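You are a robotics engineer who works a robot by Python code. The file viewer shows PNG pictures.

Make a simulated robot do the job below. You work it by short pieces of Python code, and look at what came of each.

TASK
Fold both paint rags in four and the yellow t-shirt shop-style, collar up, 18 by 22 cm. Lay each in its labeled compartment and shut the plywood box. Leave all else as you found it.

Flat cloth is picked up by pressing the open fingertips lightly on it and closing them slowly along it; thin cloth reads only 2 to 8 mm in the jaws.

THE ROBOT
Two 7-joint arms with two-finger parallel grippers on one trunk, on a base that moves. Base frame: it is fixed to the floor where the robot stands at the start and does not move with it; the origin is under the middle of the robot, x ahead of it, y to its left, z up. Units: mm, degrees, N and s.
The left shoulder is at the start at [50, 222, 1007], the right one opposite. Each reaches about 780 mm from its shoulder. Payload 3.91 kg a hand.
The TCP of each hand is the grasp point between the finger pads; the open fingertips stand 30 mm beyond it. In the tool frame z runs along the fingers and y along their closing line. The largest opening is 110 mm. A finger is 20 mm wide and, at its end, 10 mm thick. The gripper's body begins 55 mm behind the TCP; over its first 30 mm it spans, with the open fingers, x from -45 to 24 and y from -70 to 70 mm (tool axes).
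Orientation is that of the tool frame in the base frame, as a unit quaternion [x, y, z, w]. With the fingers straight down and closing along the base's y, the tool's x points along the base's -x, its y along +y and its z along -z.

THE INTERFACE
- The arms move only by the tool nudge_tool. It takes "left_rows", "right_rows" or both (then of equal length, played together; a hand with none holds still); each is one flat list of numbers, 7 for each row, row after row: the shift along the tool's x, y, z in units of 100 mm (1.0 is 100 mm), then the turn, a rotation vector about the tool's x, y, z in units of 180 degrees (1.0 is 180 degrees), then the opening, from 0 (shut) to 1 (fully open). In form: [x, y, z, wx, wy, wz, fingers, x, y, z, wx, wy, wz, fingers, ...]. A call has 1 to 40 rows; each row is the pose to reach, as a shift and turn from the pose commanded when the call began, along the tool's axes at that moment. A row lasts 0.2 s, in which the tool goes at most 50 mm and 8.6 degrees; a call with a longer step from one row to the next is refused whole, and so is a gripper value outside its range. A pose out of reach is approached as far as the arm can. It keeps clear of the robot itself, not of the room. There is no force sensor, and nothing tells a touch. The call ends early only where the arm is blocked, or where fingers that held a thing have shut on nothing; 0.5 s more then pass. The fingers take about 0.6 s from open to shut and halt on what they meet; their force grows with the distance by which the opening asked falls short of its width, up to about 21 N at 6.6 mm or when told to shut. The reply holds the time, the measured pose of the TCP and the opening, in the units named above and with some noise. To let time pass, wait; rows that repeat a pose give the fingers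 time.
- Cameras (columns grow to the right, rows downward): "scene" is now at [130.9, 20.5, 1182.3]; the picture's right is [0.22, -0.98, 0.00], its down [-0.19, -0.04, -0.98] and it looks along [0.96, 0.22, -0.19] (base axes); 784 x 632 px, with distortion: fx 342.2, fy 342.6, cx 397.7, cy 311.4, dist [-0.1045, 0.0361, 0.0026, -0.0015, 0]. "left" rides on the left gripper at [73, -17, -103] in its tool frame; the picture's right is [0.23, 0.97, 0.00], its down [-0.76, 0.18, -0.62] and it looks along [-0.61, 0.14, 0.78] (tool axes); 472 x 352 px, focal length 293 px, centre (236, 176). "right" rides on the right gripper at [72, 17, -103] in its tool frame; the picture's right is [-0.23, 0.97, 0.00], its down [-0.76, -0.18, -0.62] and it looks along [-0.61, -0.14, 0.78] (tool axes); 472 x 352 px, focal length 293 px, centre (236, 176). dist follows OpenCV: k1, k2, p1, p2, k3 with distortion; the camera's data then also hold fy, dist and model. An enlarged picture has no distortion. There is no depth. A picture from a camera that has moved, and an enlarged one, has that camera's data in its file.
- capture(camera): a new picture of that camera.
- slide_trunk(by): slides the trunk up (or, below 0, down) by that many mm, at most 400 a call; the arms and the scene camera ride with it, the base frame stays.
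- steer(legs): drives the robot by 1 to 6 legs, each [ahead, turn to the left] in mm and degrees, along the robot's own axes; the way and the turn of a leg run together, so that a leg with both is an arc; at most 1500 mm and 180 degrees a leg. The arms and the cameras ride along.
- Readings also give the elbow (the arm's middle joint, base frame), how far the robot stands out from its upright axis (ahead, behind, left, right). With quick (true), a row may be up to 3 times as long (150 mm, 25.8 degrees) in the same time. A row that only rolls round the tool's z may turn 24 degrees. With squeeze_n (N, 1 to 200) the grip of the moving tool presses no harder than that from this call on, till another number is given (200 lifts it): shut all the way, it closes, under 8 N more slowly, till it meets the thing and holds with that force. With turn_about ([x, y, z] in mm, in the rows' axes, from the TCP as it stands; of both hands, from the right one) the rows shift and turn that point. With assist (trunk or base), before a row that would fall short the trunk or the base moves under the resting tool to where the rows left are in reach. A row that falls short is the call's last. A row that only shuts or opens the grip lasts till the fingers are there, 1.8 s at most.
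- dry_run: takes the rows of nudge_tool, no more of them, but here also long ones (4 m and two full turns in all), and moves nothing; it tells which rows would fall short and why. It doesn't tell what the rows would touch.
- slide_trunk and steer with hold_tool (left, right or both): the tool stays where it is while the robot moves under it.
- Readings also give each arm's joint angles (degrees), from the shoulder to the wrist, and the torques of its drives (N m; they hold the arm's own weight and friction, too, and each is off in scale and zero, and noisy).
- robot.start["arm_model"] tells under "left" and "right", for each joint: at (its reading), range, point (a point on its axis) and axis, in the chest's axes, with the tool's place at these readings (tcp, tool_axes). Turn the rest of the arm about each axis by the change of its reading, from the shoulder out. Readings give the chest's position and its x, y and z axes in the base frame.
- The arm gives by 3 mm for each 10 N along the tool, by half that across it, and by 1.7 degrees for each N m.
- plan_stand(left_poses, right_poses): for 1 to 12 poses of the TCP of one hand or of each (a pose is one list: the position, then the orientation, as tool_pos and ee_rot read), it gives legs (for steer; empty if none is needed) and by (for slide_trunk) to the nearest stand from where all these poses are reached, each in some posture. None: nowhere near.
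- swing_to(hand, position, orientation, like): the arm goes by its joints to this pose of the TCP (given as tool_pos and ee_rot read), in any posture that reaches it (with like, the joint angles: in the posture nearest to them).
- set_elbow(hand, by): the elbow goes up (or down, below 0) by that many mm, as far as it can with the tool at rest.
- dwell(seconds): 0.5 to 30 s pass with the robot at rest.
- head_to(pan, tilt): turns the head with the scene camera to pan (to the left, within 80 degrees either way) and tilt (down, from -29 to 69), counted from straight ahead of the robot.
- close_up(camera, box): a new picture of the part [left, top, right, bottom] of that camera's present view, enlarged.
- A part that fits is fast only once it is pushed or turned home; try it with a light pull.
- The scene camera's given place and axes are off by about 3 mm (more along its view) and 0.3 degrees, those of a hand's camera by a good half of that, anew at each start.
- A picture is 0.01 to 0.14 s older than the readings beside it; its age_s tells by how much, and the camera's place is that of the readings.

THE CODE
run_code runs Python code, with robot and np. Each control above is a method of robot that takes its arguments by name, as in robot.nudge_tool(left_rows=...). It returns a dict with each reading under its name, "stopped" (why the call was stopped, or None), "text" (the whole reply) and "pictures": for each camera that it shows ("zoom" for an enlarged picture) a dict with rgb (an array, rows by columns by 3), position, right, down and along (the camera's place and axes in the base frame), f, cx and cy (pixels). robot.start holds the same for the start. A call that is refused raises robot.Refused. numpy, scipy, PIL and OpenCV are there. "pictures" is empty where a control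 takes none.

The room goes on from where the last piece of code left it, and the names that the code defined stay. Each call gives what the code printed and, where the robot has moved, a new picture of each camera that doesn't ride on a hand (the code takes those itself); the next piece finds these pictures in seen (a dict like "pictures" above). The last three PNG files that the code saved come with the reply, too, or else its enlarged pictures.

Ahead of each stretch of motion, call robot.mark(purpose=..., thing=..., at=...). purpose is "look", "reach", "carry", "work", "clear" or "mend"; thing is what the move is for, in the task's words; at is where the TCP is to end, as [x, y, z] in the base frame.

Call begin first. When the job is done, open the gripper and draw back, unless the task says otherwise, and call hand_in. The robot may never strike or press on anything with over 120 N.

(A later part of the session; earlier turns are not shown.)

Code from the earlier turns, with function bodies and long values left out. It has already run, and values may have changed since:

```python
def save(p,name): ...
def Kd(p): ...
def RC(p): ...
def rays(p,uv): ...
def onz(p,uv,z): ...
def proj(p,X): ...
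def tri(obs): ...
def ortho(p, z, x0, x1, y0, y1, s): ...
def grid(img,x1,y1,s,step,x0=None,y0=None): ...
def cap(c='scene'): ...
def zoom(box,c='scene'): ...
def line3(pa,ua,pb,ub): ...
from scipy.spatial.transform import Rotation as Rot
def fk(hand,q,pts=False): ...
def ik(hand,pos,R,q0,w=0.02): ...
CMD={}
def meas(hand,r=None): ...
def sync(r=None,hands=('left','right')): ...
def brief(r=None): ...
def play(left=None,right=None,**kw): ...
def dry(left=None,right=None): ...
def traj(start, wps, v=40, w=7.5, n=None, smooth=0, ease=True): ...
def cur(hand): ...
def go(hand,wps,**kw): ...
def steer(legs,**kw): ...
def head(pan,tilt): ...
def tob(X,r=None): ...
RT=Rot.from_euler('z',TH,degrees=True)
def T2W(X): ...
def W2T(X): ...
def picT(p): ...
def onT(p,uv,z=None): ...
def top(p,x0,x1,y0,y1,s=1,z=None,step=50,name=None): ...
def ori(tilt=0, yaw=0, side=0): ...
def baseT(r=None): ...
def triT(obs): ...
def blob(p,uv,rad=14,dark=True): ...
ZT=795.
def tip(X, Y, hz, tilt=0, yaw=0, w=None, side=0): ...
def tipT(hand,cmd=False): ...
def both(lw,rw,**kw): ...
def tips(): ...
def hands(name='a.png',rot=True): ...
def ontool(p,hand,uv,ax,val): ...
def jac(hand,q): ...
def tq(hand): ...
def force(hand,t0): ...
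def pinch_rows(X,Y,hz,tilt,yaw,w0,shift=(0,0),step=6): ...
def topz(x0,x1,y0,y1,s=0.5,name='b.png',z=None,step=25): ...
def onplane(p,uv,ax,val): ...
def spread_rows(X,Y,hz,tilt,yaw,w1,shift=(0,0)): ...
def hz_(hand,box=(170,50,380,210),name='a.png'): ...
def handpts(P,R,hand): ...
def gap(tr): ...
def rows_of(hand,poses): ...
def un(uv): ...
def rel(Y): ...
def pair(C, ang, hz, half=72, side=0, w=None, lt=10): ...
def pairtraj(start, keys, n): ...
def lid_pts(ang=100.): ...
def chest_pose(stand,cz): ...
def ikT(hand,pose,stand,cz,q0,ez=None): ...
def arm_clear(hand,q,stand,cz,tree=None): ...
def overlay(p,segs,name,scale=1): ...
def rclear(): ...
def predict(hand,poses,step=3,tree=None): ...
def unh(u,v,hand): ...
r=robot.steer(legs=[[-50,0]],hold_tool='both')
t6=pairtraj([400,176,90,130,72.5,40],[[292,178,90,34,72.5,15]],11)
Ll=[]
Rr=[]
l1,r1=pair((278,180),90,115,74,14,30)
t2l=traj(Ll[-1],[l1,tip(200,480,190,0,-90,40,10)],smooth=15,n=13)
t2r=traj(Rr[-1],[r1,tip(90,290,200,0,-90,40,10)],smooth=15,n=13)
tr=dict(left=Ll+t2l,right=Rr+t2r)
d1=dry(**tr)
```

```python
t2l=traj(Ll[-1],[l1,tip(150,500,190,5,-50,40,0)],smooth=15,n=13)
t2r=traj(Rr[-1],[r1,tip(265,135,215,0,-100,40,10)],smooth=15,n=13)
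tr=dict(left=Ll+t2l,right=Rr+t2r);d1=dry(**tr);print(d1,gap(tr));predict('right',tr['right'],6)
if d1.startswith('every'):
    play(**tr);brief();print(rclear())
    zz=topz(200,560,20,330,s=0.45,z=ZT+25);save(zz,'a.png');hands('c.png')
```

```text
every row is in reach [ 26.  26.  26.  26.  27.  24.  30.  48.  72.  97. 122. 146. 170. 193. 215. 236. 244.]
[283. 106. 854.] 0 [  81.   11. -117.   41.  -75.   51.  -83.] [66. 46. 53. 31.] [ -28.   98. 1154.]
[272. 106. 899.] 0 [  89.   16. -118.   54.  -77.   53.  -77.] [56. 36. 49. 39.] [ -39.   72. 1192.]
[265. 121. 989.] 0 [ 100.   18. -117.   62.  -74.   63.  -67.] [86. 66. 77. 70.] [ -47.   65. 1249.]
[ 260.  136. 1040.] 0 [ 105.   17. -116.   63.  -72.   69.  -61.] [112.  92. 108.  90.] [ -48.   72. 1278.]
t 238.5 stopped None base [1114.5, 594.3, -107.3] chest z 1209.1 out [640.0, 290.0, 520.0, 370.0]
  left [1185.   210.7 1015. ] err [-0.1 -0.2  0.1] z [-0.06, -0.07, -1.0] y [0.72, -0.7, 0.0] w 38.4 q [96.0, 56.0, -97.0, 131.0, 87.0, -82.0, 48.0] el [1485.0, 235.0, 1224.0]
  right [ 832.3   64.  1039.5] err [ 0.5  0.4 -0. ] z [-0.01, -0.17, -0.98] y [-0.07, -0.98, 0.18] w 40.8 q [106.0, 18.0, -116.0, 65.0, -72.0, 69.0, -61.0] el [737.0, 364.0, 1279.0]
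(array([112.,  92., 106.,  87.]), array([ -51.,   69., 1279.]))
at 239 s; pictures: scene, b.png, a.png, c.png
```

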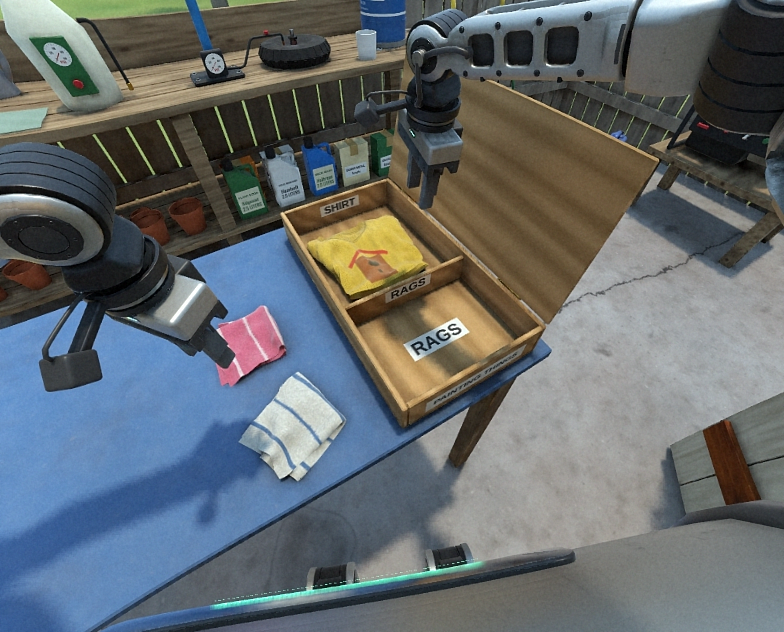

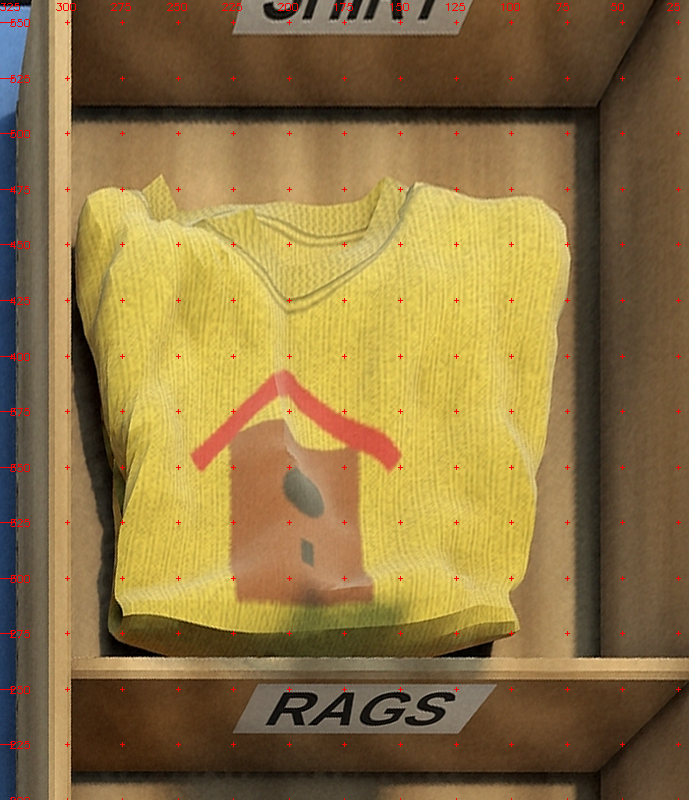

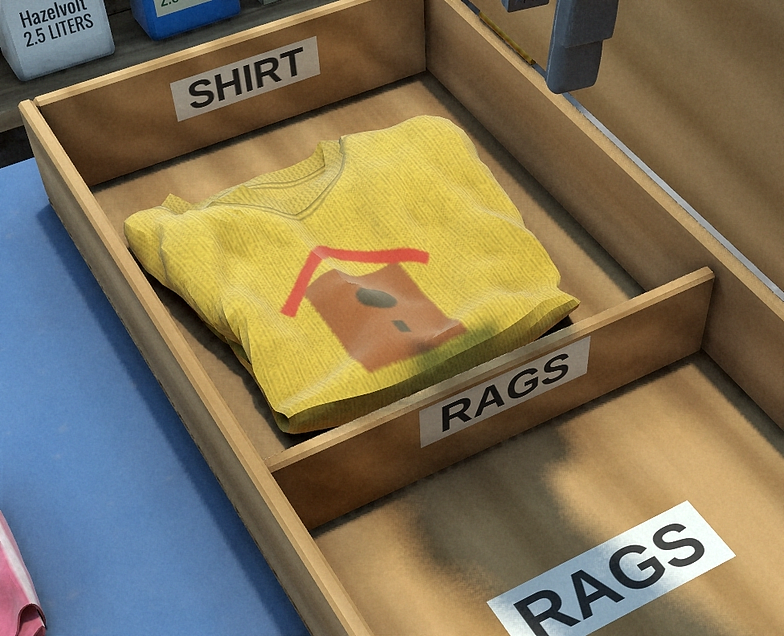

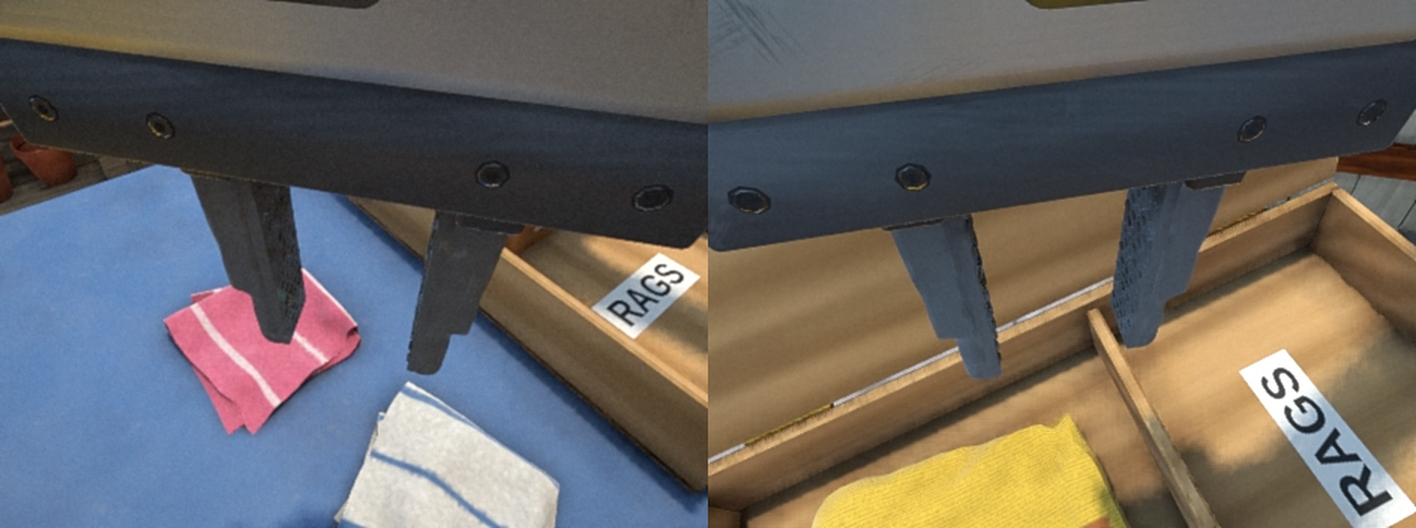

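```python
import time
zs=zoom([330,220,450,317]);zr=hz_('right',(200,20,380,155),'b.png');save(zs,'a.png')
S_=cap();b=cap('right')
print(triT([(S_,(427,264)),(b,unh(1068,415,'right'))]))
for hz in (15,25,35): print(hz,onplane(S_,[(427,264),(347,296),(307,243),(390,216),(401,223)],2,ZT+hz)[:,:2].round().tolist())
```

```text
(array([278.8,  95.6, 819.6]), [2.2, 2.2])
15 [[287.0, 92.0], [293.0, 278.0], [485.0, 288.0], [474.0, 75.0], [437.0, 66.0]]
25 [[279.0, 98.0], [284.0, 281.0], [473.0, 291.0], [462.0, 82.0], [425.0, 73.0]]
35 [[270.0, 105.0], [276.0, 284.0], [461.0, 293.0], [450.0, 89.0], [414.0, 80.0]]
at 239 s; pictures: b.png, a.png
```

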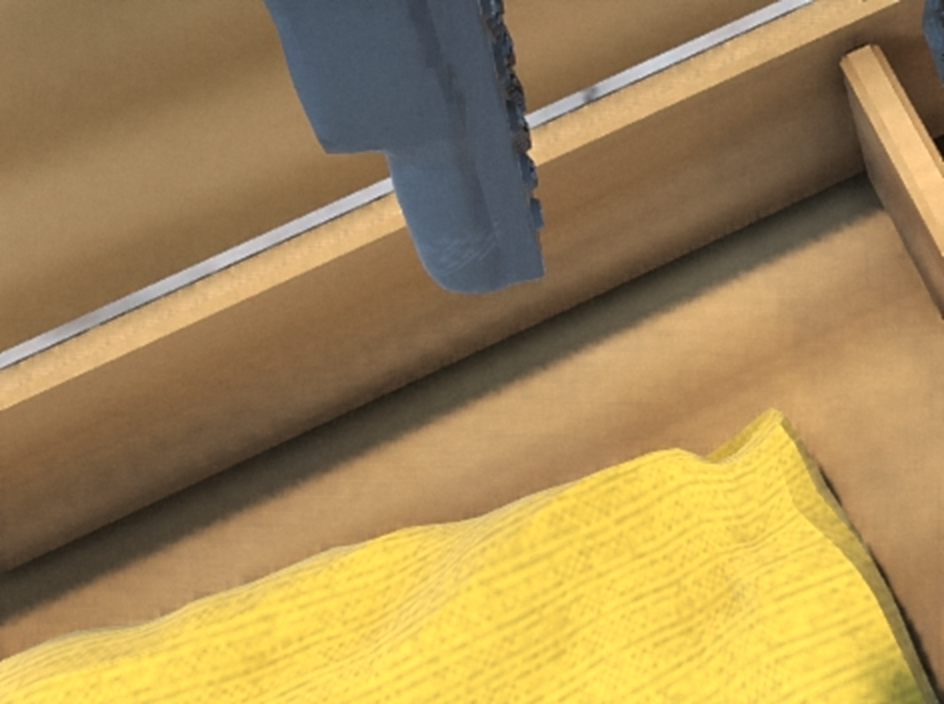

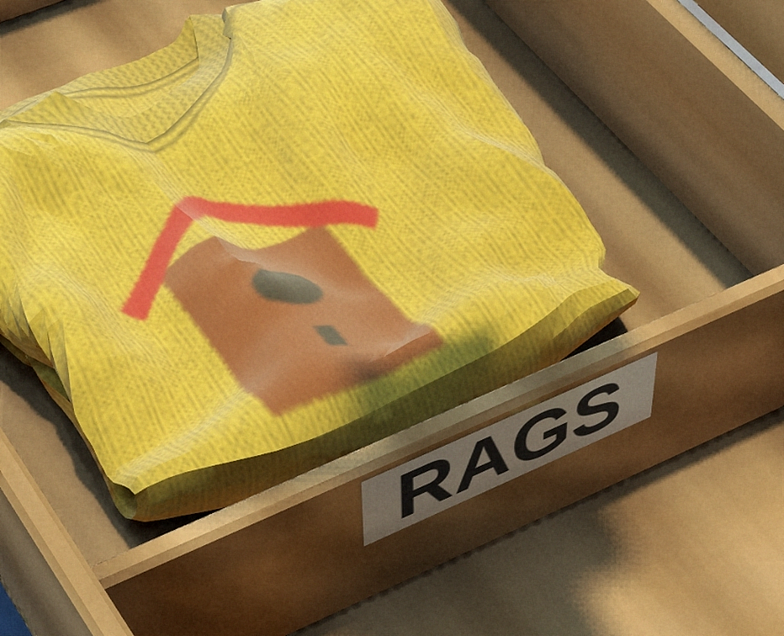

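```python
def pr2(C,ang,hz,half,side,w,lt=10): return pair(C,ang,hz,half,side,w,lt)
l1,r1=pair((283,188),90,110,73,14,42);l2,r2=pair((290,188),90,40,73,14,42)
Ll=traj(cur('left'),[tip(260,330,170,10,-90,42,12),l1,l2],smooth=15,n=13)
Rr=traj(cur('right'),[r1,r2],smooth=15,n=13)
tr=dict(left=Ll,right=Rr);print(dry(**tr),gap(tr));predict('right',Rr,4)
l3,r3=pair((290,188),90,16,73,14,42);l4,r4=pair((303,188),90,19,73,14,0)
print(dry(left=Ll+[l3,l4],right=Rr+[r3,r4]))
```

```text
every row is in reach [234. 214. 192. 168. 144. 122.  99.  77.  56.  34.  23.  28.  27.]
[ 261.  134. 1032.] 0 [ 105.   17. -116.   63.  -72.   68.  -62.] [108.  88. 104.  87.] [ -48.   72. 1274.]
[270. 123. 974.] 0 [  98.   17. -117.   60.  -75.   61.  -69.] [81. 61. 73. 70.] [ -43.   69. 1240.]
[278. 115. 915.] 0 [  90.   15. -118.   54.  -76.   55.  -76.] [61. 41. 56. 51.] [ -36.   76. 1201.]
[283. 115. 864.] 0 [  83.   11. -117.   44.  -76.   51.  -80.] [65. 45. 64. 42.] [ -27.   96. 1164.]
[283. 115. 864.] 0 [  83.   11. -117.   44.  -76.   51.  -80.] [65. 45. 64. 42.] [ -27.   96. 1164.]
every row is in reach
at 239 s; pictures: scene
```

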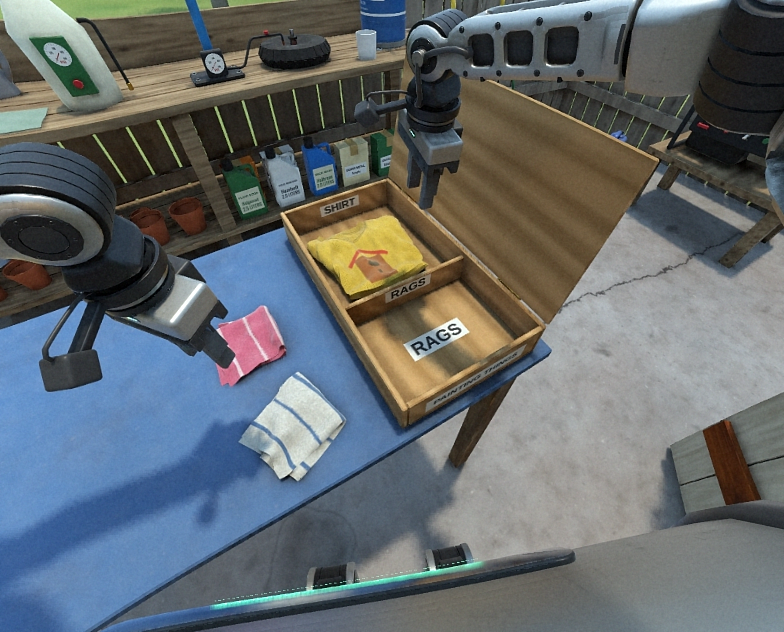

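```python
import os,glob
fs=sorted(glob.glob('*'),key=os.path.getmtime);print(len(fs),fs[:3],'elapsed min',(time.time()-os.path.getmtime(fs[0]))/60)
robot.mark(purpose='mend',thing='yellow t-shirt, flared shoulder',at=list(l3[0]))
play(**tr);tips();print(rclear());a,b=hands()
```

```text
6 ['now.json', 'printed.txt', 'c.png'] elapsed min 29985598.18491214
t 241.6 l [291.1 260.5  42.4] d [ 1.1 -0.5  0.7] w 41.5 | r [289.8 115.4  40.2] d [-0.2  0.4  0.2] w 40.8
(array([62., 42., 60., 39.]), array([ -30.,   91., 1164.]))
at 242 s; pictures: scene, a.png
```

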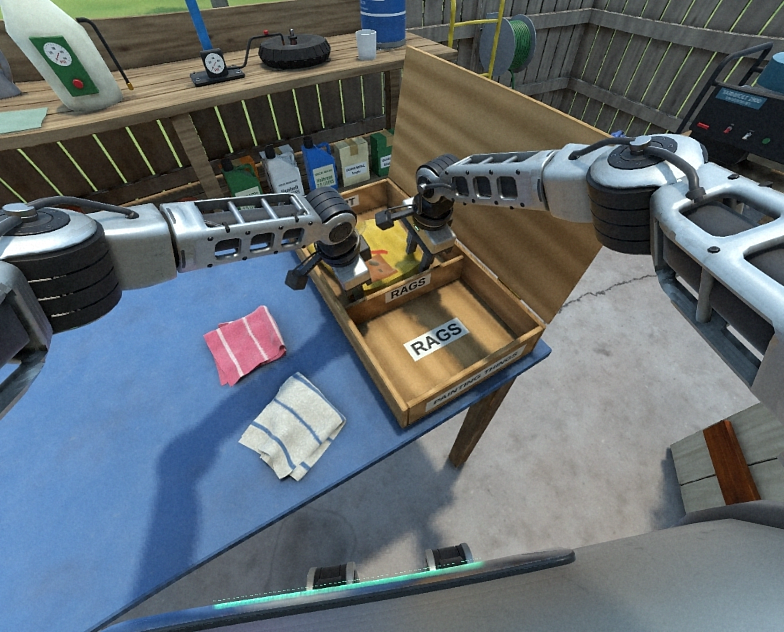

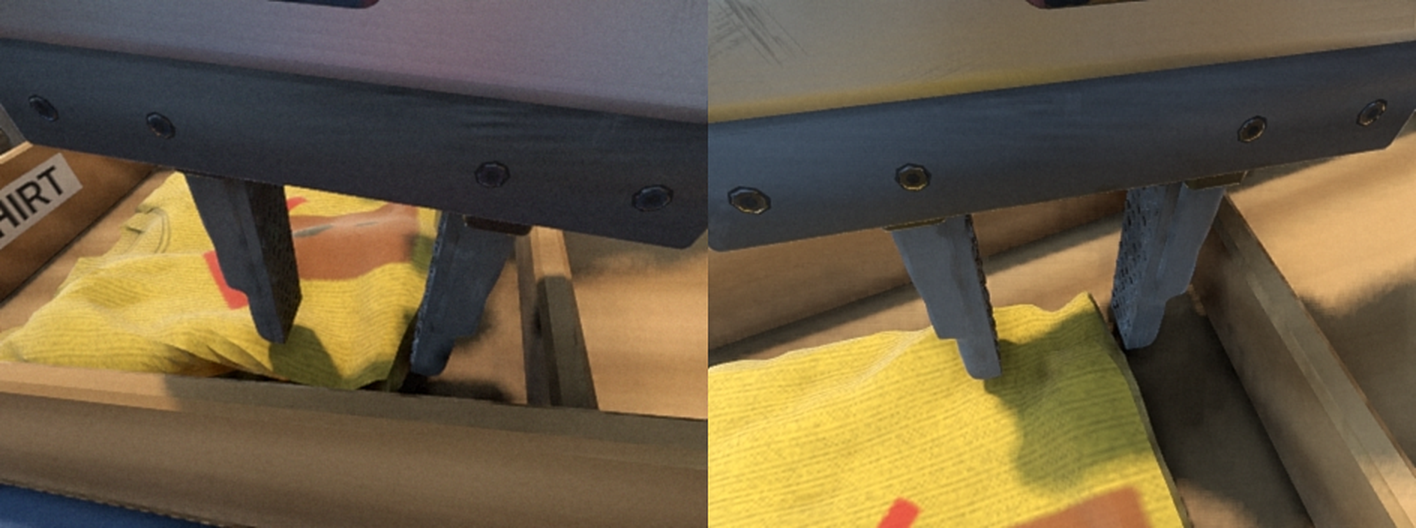

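```python
for hz in (21,17.5,15):
    l3,r3=pair((290,188),90,hz,73,14,42);play(left=[l3],right=[r3]);tips()
    if min((tipT(h_)-tipT(h_,True))[2] for h_ in('left','right'))>1.3: break
HZ=hz
Ll=[];Rr=[];ws=[35,28,21,0,0]
for w_,f in zip(ws,(0.4,0.65,0.9,1,1)):
    l_,r_=pair((290+13*f,188),90,HZ+3.2*f,73,14,w_);Ll.append(l_);Rr.append(r_)
hands('c.png');play(left=Ll,right=Rr);tips();a,b=hands()
```

```text
t 242.2 l [290.8 260.5  23.5] d [ 0.8 -0.5  0.8] w 41.5 | r [289.2 115.3  21.8] d [-0.8  0.3  0.8] w 40.8
t 242.8 l [290.5 260.4  20. ] d [ 0.5 -0.6  0.8] w 41.5 | r [289.7 115.3  18.5] d [-0.3  0.3  1. ] w 40.8
t 243.4 l [290.5 260.5  20.1] d [ 0.5 -0.5  3.4] w 41.1 | r [289.6 115.3  18.5] d [-0.4  0.3  3.5] w 40.5
t 245.5 l [304.  260.8  21. ] d [ 1.  -0.2  1.1] w 6.8 | r [302.5 115.   19.7] d [-0.5 -0.   1.5] w 7.5
at 246 s; pictures: scene, c.png, a.png
```

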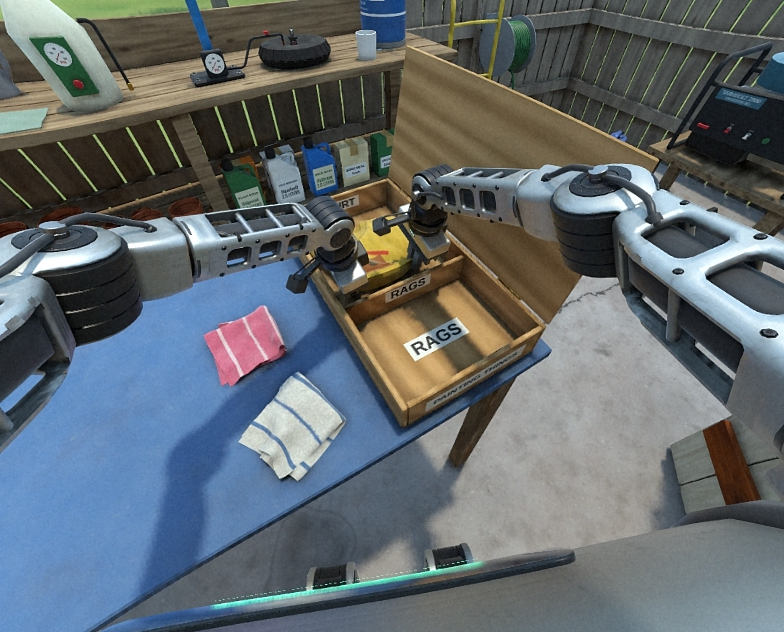

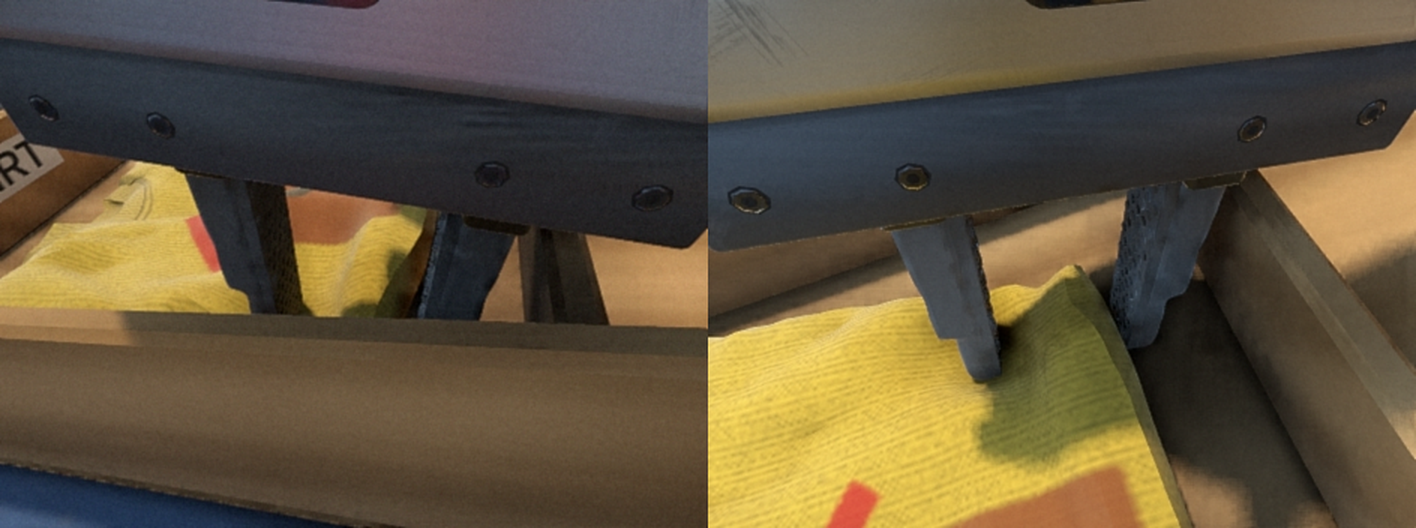

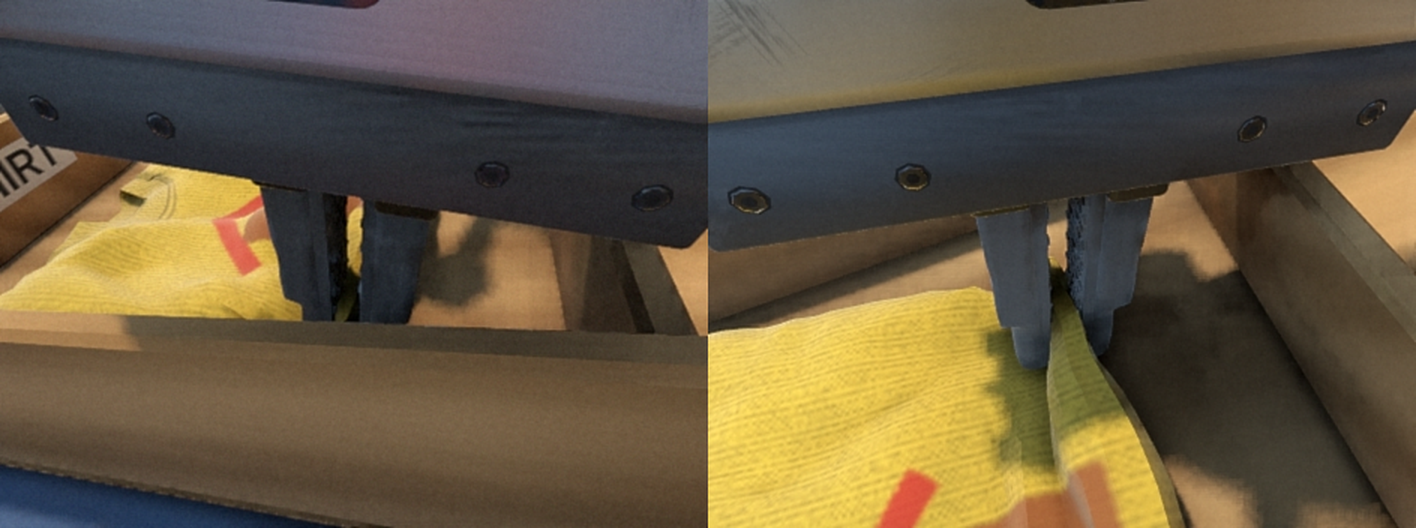

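```python
t2=pairtraj([303,188,90,19,73,14],[[385,190,90,125,73,34],[385,200,90,250,73,38],[330,240,85,305,73,34],[175,310,70,310,73,22]],22)
d1=dry(**t2);print(d1);predict('right',t2['right'],4)
if d1.startswith('every'):
    ok=play(**t2);brief()
    if ok:
        steer([[-230,0],[0,92],[299,-69]]);print(baseT());head(0,56);tips();a,b=hands()
```

```text
every row is in reach
[302. 115. 853.] 0 [  79.    6. -114.   32.  -75.   51.  -87.] [84. 64. 61. 40.] [ -18.  123. 1142.]
[356. 117. 928.] 0 [  85.    8. -112.   37.  -78.   42.  -82.] [78. 58. 73. 51.] [ -17.  111. 1175.]
[ 367.  123. 1020.] 0 [  95.   12. -113.   48.  -81.   42.  -75.] [83. 63. 83. 72.] [ -27.   90. 1228.]
[ 333.  151. 1101.] 0 [ 108.   17. -114.   66.  -84.   49.  -59.] [126. 106. 124. 117.] [ -52.   74. 1293.]
[ 246.  196. 1128.] 0 [ 121.   21. -117.   89.  -85.   58.  -35.] [180. 160. 173. 172.] [ -88.   65. 1347.]
[ 149.  241. 1132.] 0 [ 130.   23. -116.  108.  -80.   65.  -14.] [224. 204. 216. 211.] [-117.   68. 1383.]
[ 139.  245. 1133.] 0 [ 131.   23. -116.  110.  -79.   66.  -12.] [228. 208. 220. 214.] [-119.   68. 1386.]
t 250.4 stopped None base [1114.5, 594.3, -107.3] chest z 1207.6 out [470.0, 290.0, 450.0, 390.0]
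  left [1074.7  155.8 1134.7] err [-0.5 -0.9  0.6] z [-0.26, -0.32, -0.91] y [-0.23, -0.9, 0.38] w 6.5 q [111.0, 39.0, -94.0, 117.0, 89.0, -78.0, -9.0] el [1412.0, 211.0, 1295.0]
  right [ 928.6  194.8 1133.5] err [-0.1  0.6  0.7] z [-0.09, -0.37, -0.93] y [-0.23, -0.9, 0.38] w 7.1 q [134.0, 23.0, -119.0, 111.0, -77.0, 64.0, -12.0] el [733.0, 439.0, 1395.0]
t 259.2 stopped None base [1365.2, 599.7, -83.5] chest z 1207.6 out [470.0, 290.0, 460.0, 390.0]
  left [1501.8  183.8 1134.1] err [0. 0. 0.] z [-0.11, -0.39, -0.91] y [0.14, -0.91, 0.38] w 6.1 q [111.0, 39.0, -94.0, 117.0, 89.0, -78.0, -10.0] el [1788.9, 369.0, 1294.0]
  right [1351.9  160.4 1132.8] err [0. 0. 0.] z [0.06, -0.37, -0.93] y [0.15, -0.92, 0.38] w 7.1 q [134.0, 23.0, -119.0, 111.0, -77.0, 64.0, -12.0] el [1075.0, 306.0, 1395.0]
[-220.7  719.8    0.8]
t 260.4 l [218.7 809.7 311.6] d [ 0.5 -0.2 -0.1] w 6.1 | r [227.  663.3 309.8] d [ 0.6 -0.4 -0.2] w 7.1
at 261 s; pictures: scene, a.png
```

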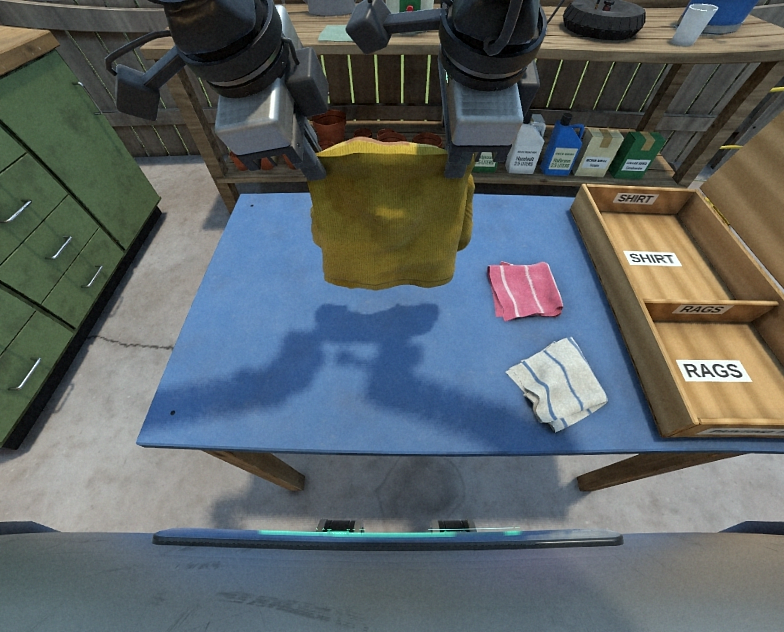

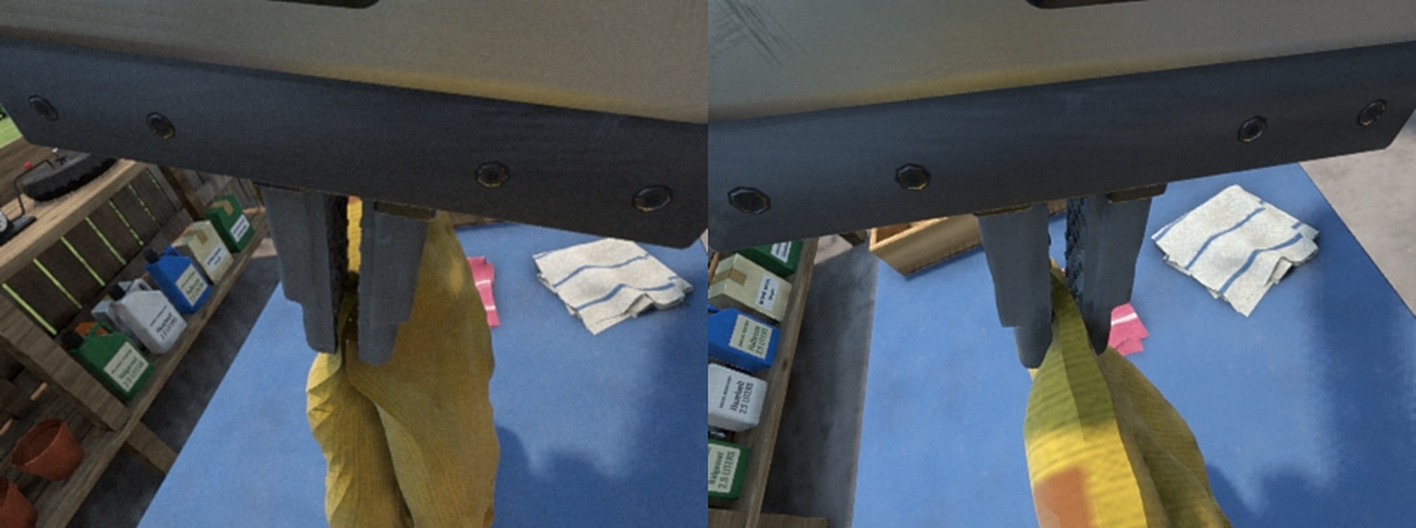

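```python
def pstate():
    pl,pr=tipT('left',True),tipT('right',True);d=pl-pr;ang=np.degrees(np.arctan2(d[1],d[0]))
    z_=(RT*Rot.from_euler('z',ang-180,degrees=True)).inv().apply(CMD['right'][1].apply([0,0,1]))
    return [(pl[0]+pr[0])/2,(pl[1]+pr[1])/2,ang,pr[2],np.hypot(d[0],d[1])/2,np.degrees(np.arcsin(z_[1]))]
st0=pstate();print(np.round(st0,1))
t2=pairtraj(st0,[[165,680,0,215,73,0]],17)
t3=pairtraj([165,680,0,215,73,0],[[165,688,0,186,73,0],[165,722,0,158,73,2],[165,838,0,30,73,6]],15)
d1=dry(left=t2['left']+t3['left'],right=t2['right']+t3['right']);print(d1)
if d1.startswith('every'):
    play(**t2);tips();save(zoom([330,200,560,420]),'b.png');a,b=hands()
```

```text
[222.3 736.8  93.2 310.   73.3  22.1]
every row is in reach
t 264.5 l [237.9 680.6 215.9] d [-0.1  0.6 -0.8] w 6.1 | r [ 92.2 680.4 214.6] d [ 0.2  0.4 -0.4] w 6.8
at 265 s; pictures: scene, b.png, a.png
```

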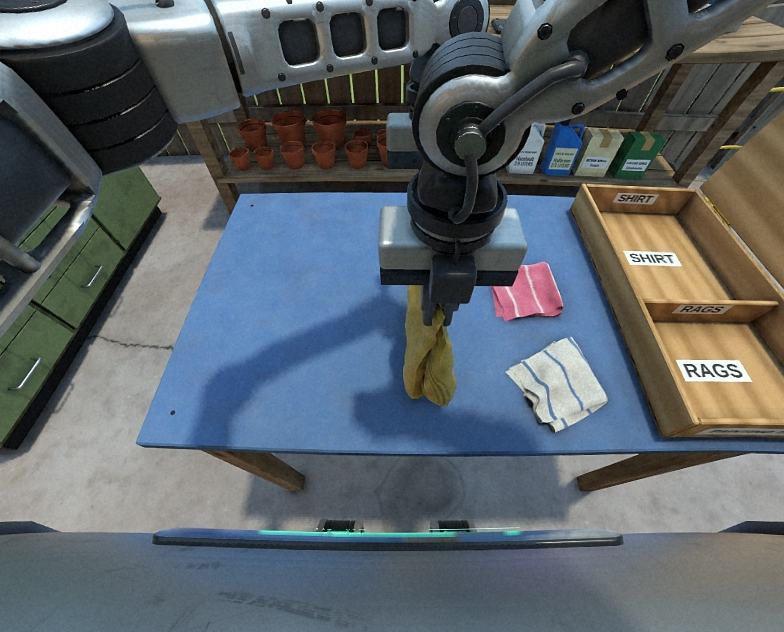

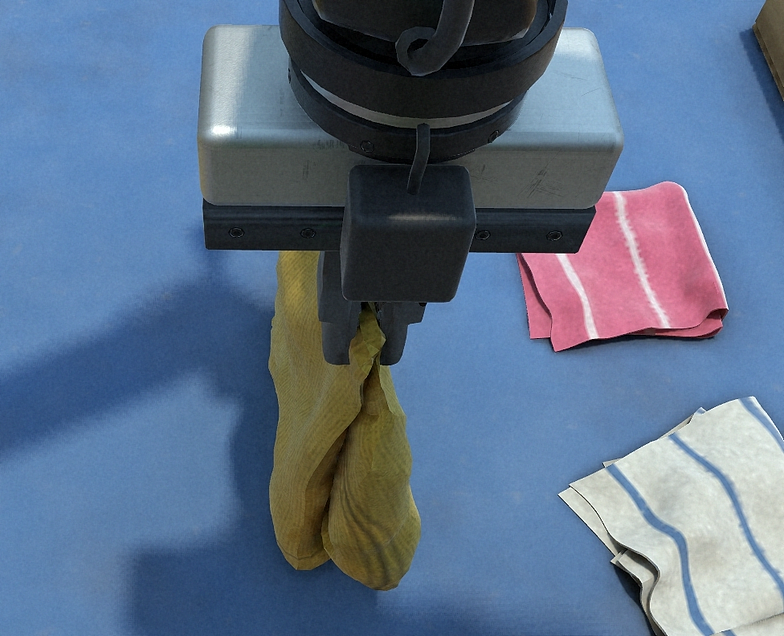

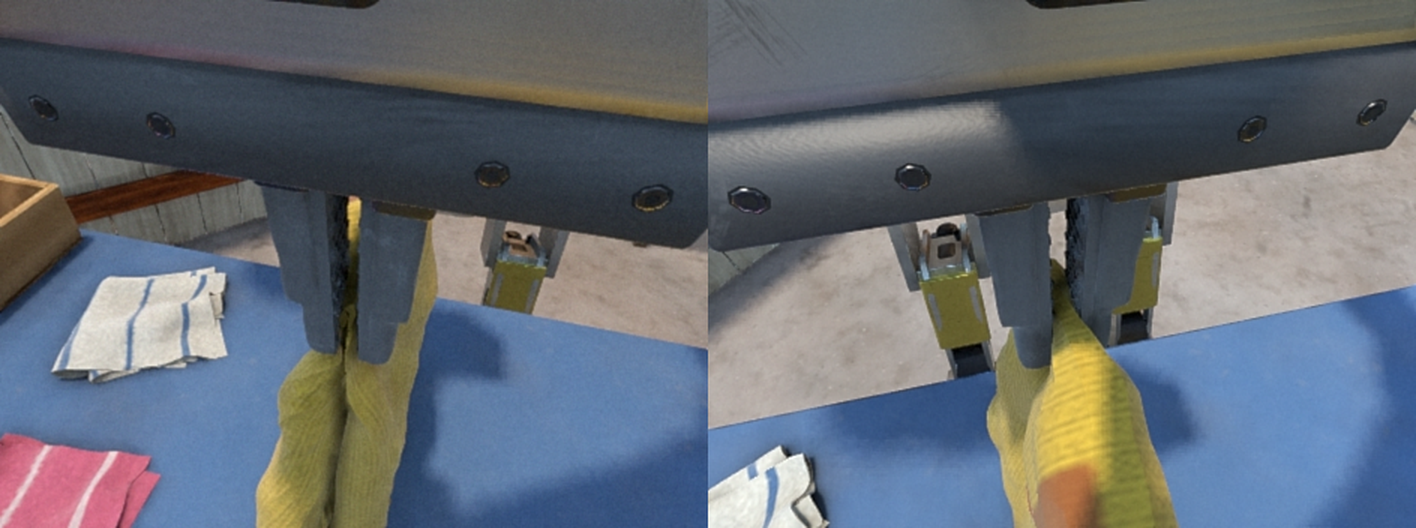

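```python
play(**t3);tips();a,b=hands();zz=topz(0,330,560,960,s=0.45,z=ZT+18)
```

```text
t 269.2 l [238.1 838.2  32.1] d [0.1 0.2 0.4] w 6.1 | r [ 92.4 837.9  30.7] d [ 0.4 -0.1  0.7] w 7.1
at 271 s; pictures: scene, a.png, b.png
```

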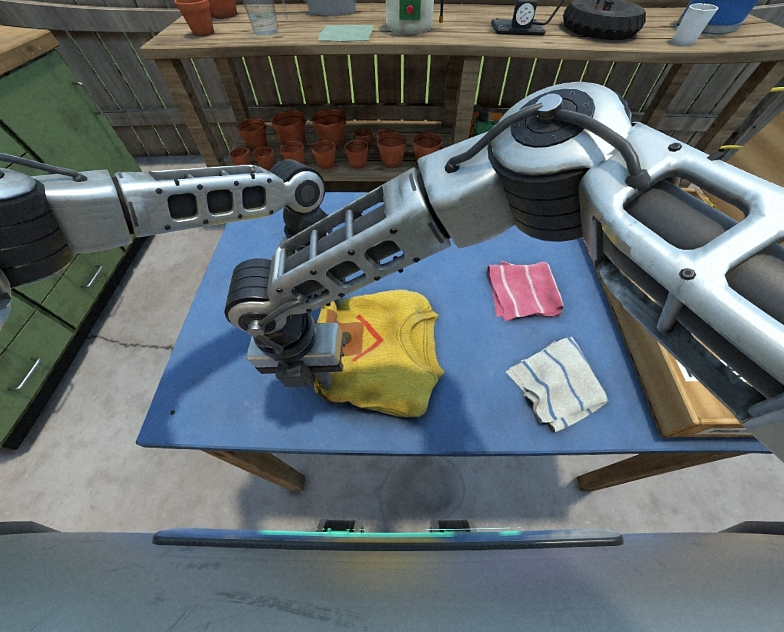

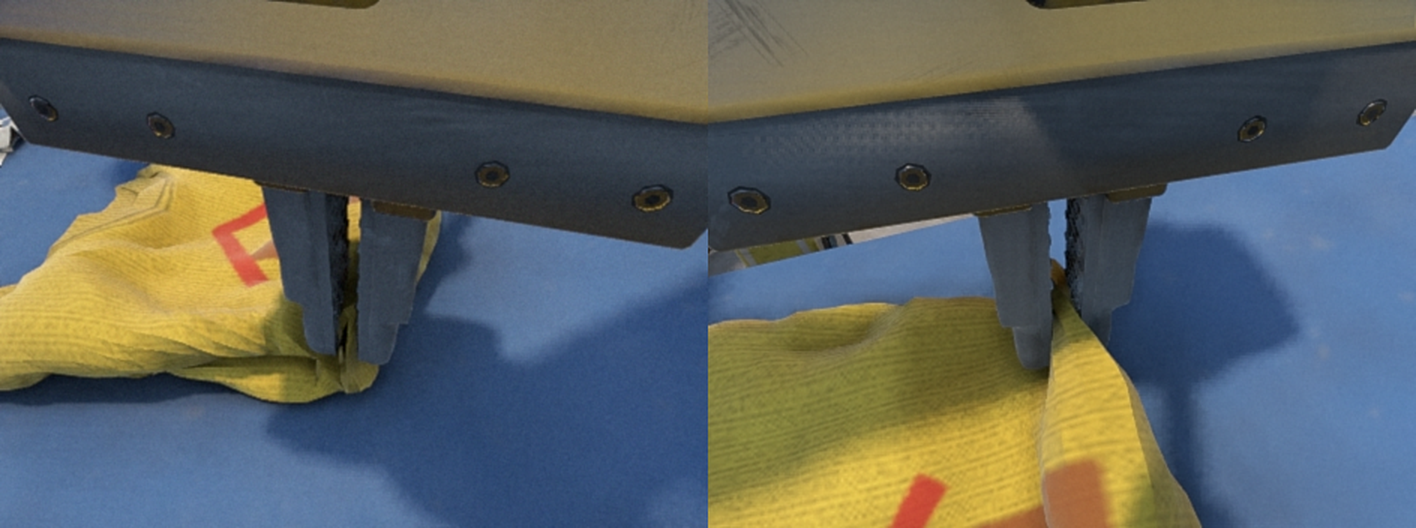

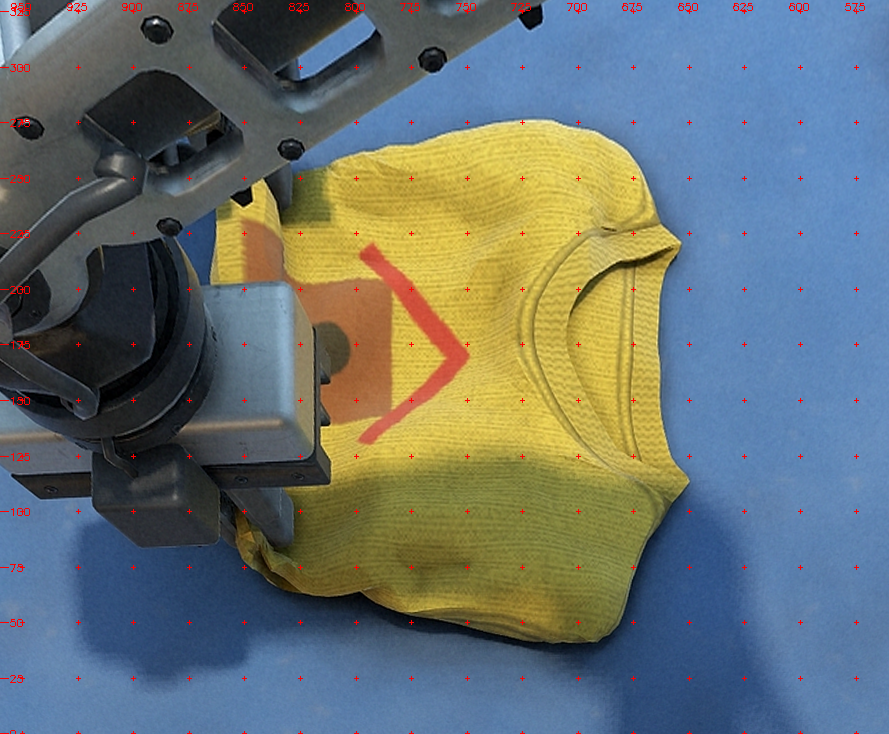

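```python
Ll=[];Rr=[]
for Y,hz,w_ in((841,26,16),(848,25,26),(854,26,32),(857,34,32)):
    l_,r_=pair((165,Y),0,hz,73,4,w_);Ll.append(l_);Rr.append(r_)
l1,r1=pair((165,858),0,85,76,2,34)
t2l=traj(Ll[-1],[l1,tip(220,950,170,0,-110,34)],smooth=15,n=15)
t2r=traj(Rr[-1],[r1,tip(110,600,170,0,-150,34),tip(180,480,170,0,-110,34)],smooth=15,n=15)
tr=dict(left=Ll+t2l,right=Rr+t2r);d1=dry(**tr);print(d1,gap(tr))
if d1.startswith('every'):
    play(**tr);brief();zz=topz(0,330,580,960,s=0.42,z=ZT+18);save(zz,'a.png');a,b=hands('c.png')
```

```text
every row is in reach [ 27.  27.  27.  27.  29.  33.  32.  38.  62.  93. 128. 164. 198. 218. 238. 261. 285. 311. 322.]
t 275.6 stopped None base [1365.2, 599.4, -83.5] chest z 1211.5 out [500.0, 290.0, 500.0, 530.0]
  left [1637.9  183.4  995. ] err [-0.1 -0.7  0. ] z [0.0, 0.0, -1.0] y [-0.25, -0.97, -0.0] w 35.0 q [94.0, 50.0, -100.0, 103.0, 91.0, -83.0, -58.0] el [1828.9, 395.0, 1223.0]
  right [1165.8  177.4  994.6] err [-0.5  0.2 -0.4] z [-0.0, 0.0, -1.0] y [-0.24, -0.97, 0.0] w 35.0 q [102.0, 58.0, -110.0, 115.0, -88.0, 78.0, -14.0] el [927.0, 329.0, 1242.0]
at 276 s; pictures: scene, b.png, a.png, c.png
```

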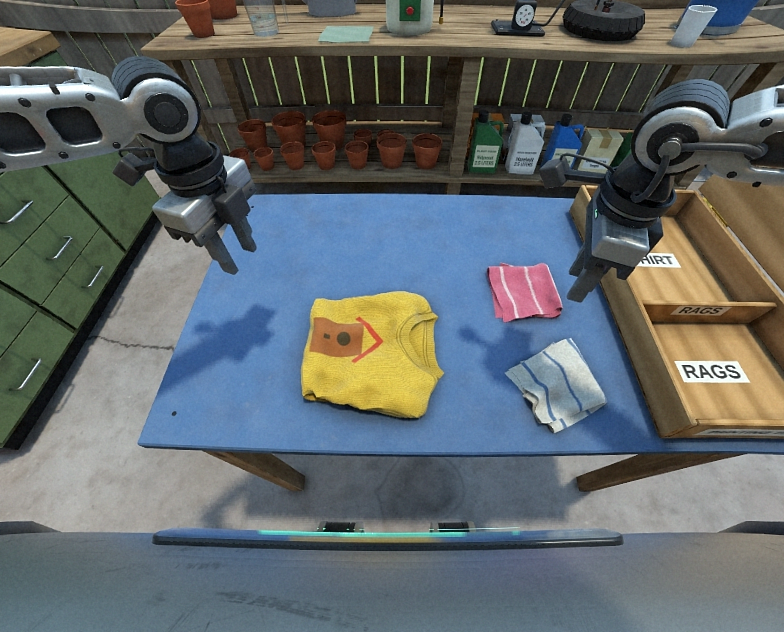

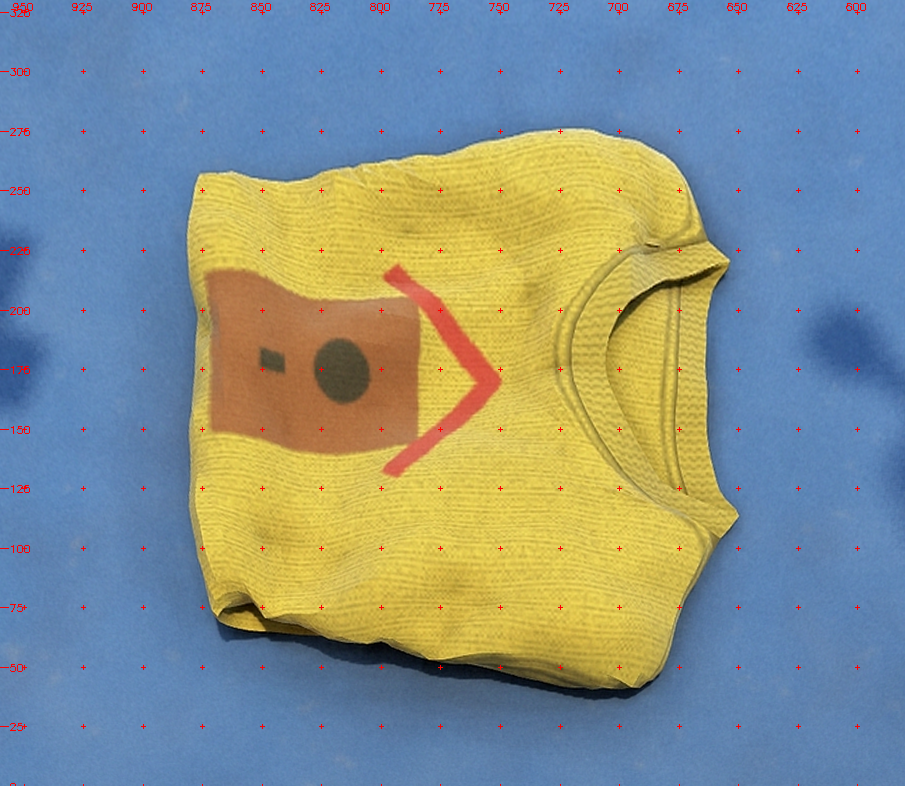

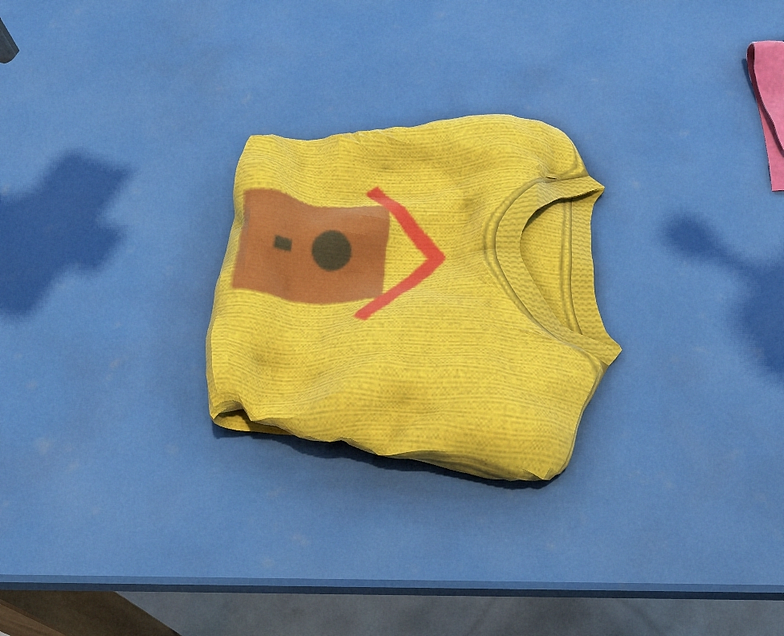

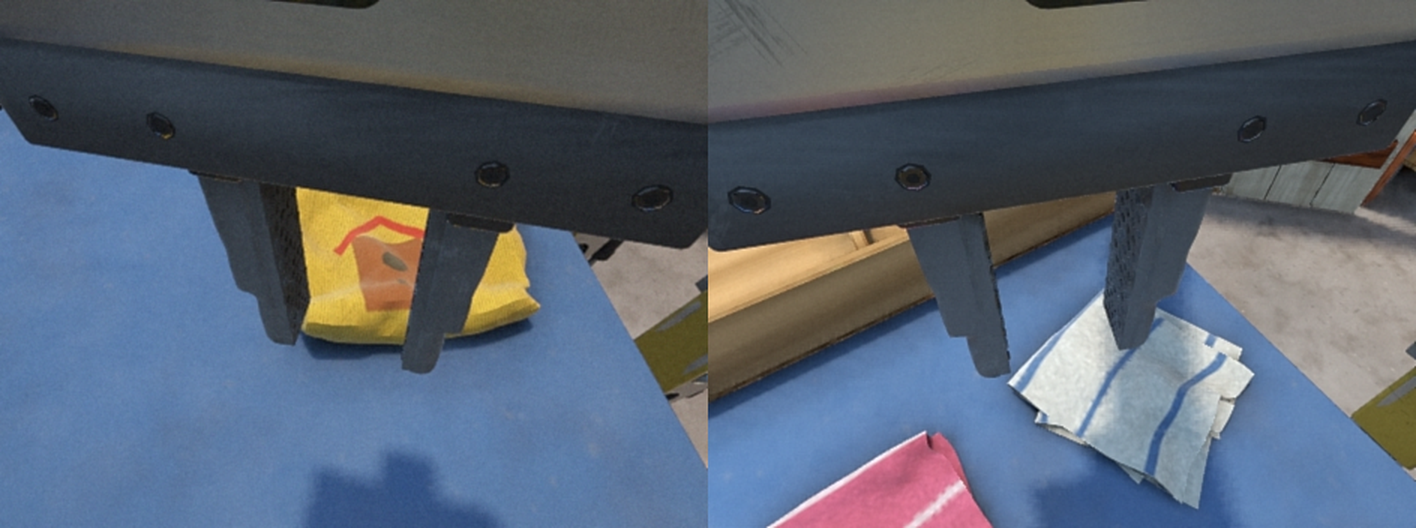

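```python
print(brief())
p=cap()
save(p,'a.png')
topz(0,320,600,950,3,'b.png',15)
```

```text
t 275.6 stopped None base [1365.2, 599.4, -83.5] chest z 1211.5 out [500.0, 290.0, 500.0, 530.0]
  left [1637.9  183.4  995. ] err [-0.1 -0.7  0. ] z [0.0, 0.0, -1.0] y [-0.25, -0.97, -0.0] w 35.0 q [94.0, 50.0, -100.0, 103.0, 91.0, -83.0, -58.0] el [1828.9, 395.0, 1223.0]
  right [1165.8  177.4  994.6] err [-0.5  0.2 -0.4] z [-0.0, 0.0, -1.0] y [-0.24, -0.97, 0.0] w 35.0 q [102.0, 58.0, -110.0, 115.0, -88.0, 78.0, -14.0] el [927.0, 329.0, 1242.0]
None
at 276 s; pictures: a.png, b.png
```

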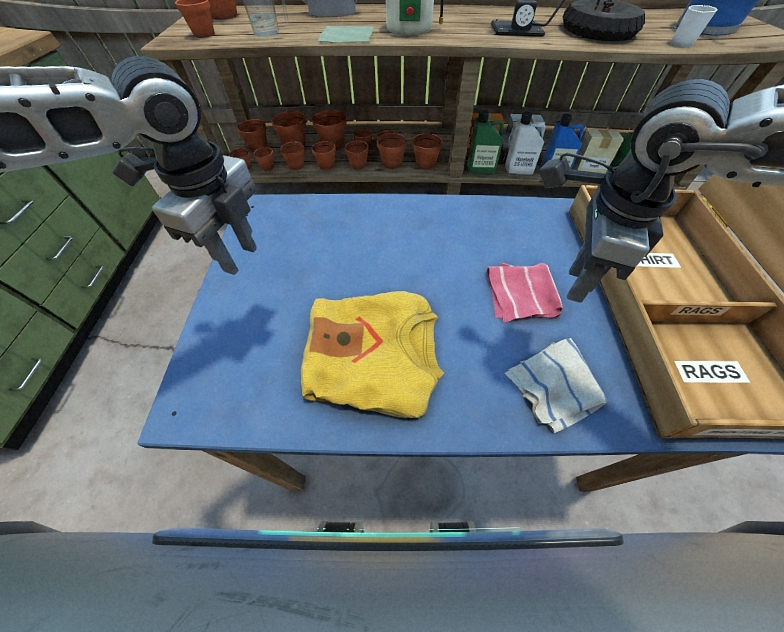

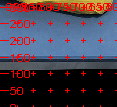

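```python
zz=topz(0,320,610,930,0.33,'b.png',ZT+14)
save(zz,'c.png')
hands('a.png')
```

```text
at 276 s; pictures: b.png, c.png, a.png
```

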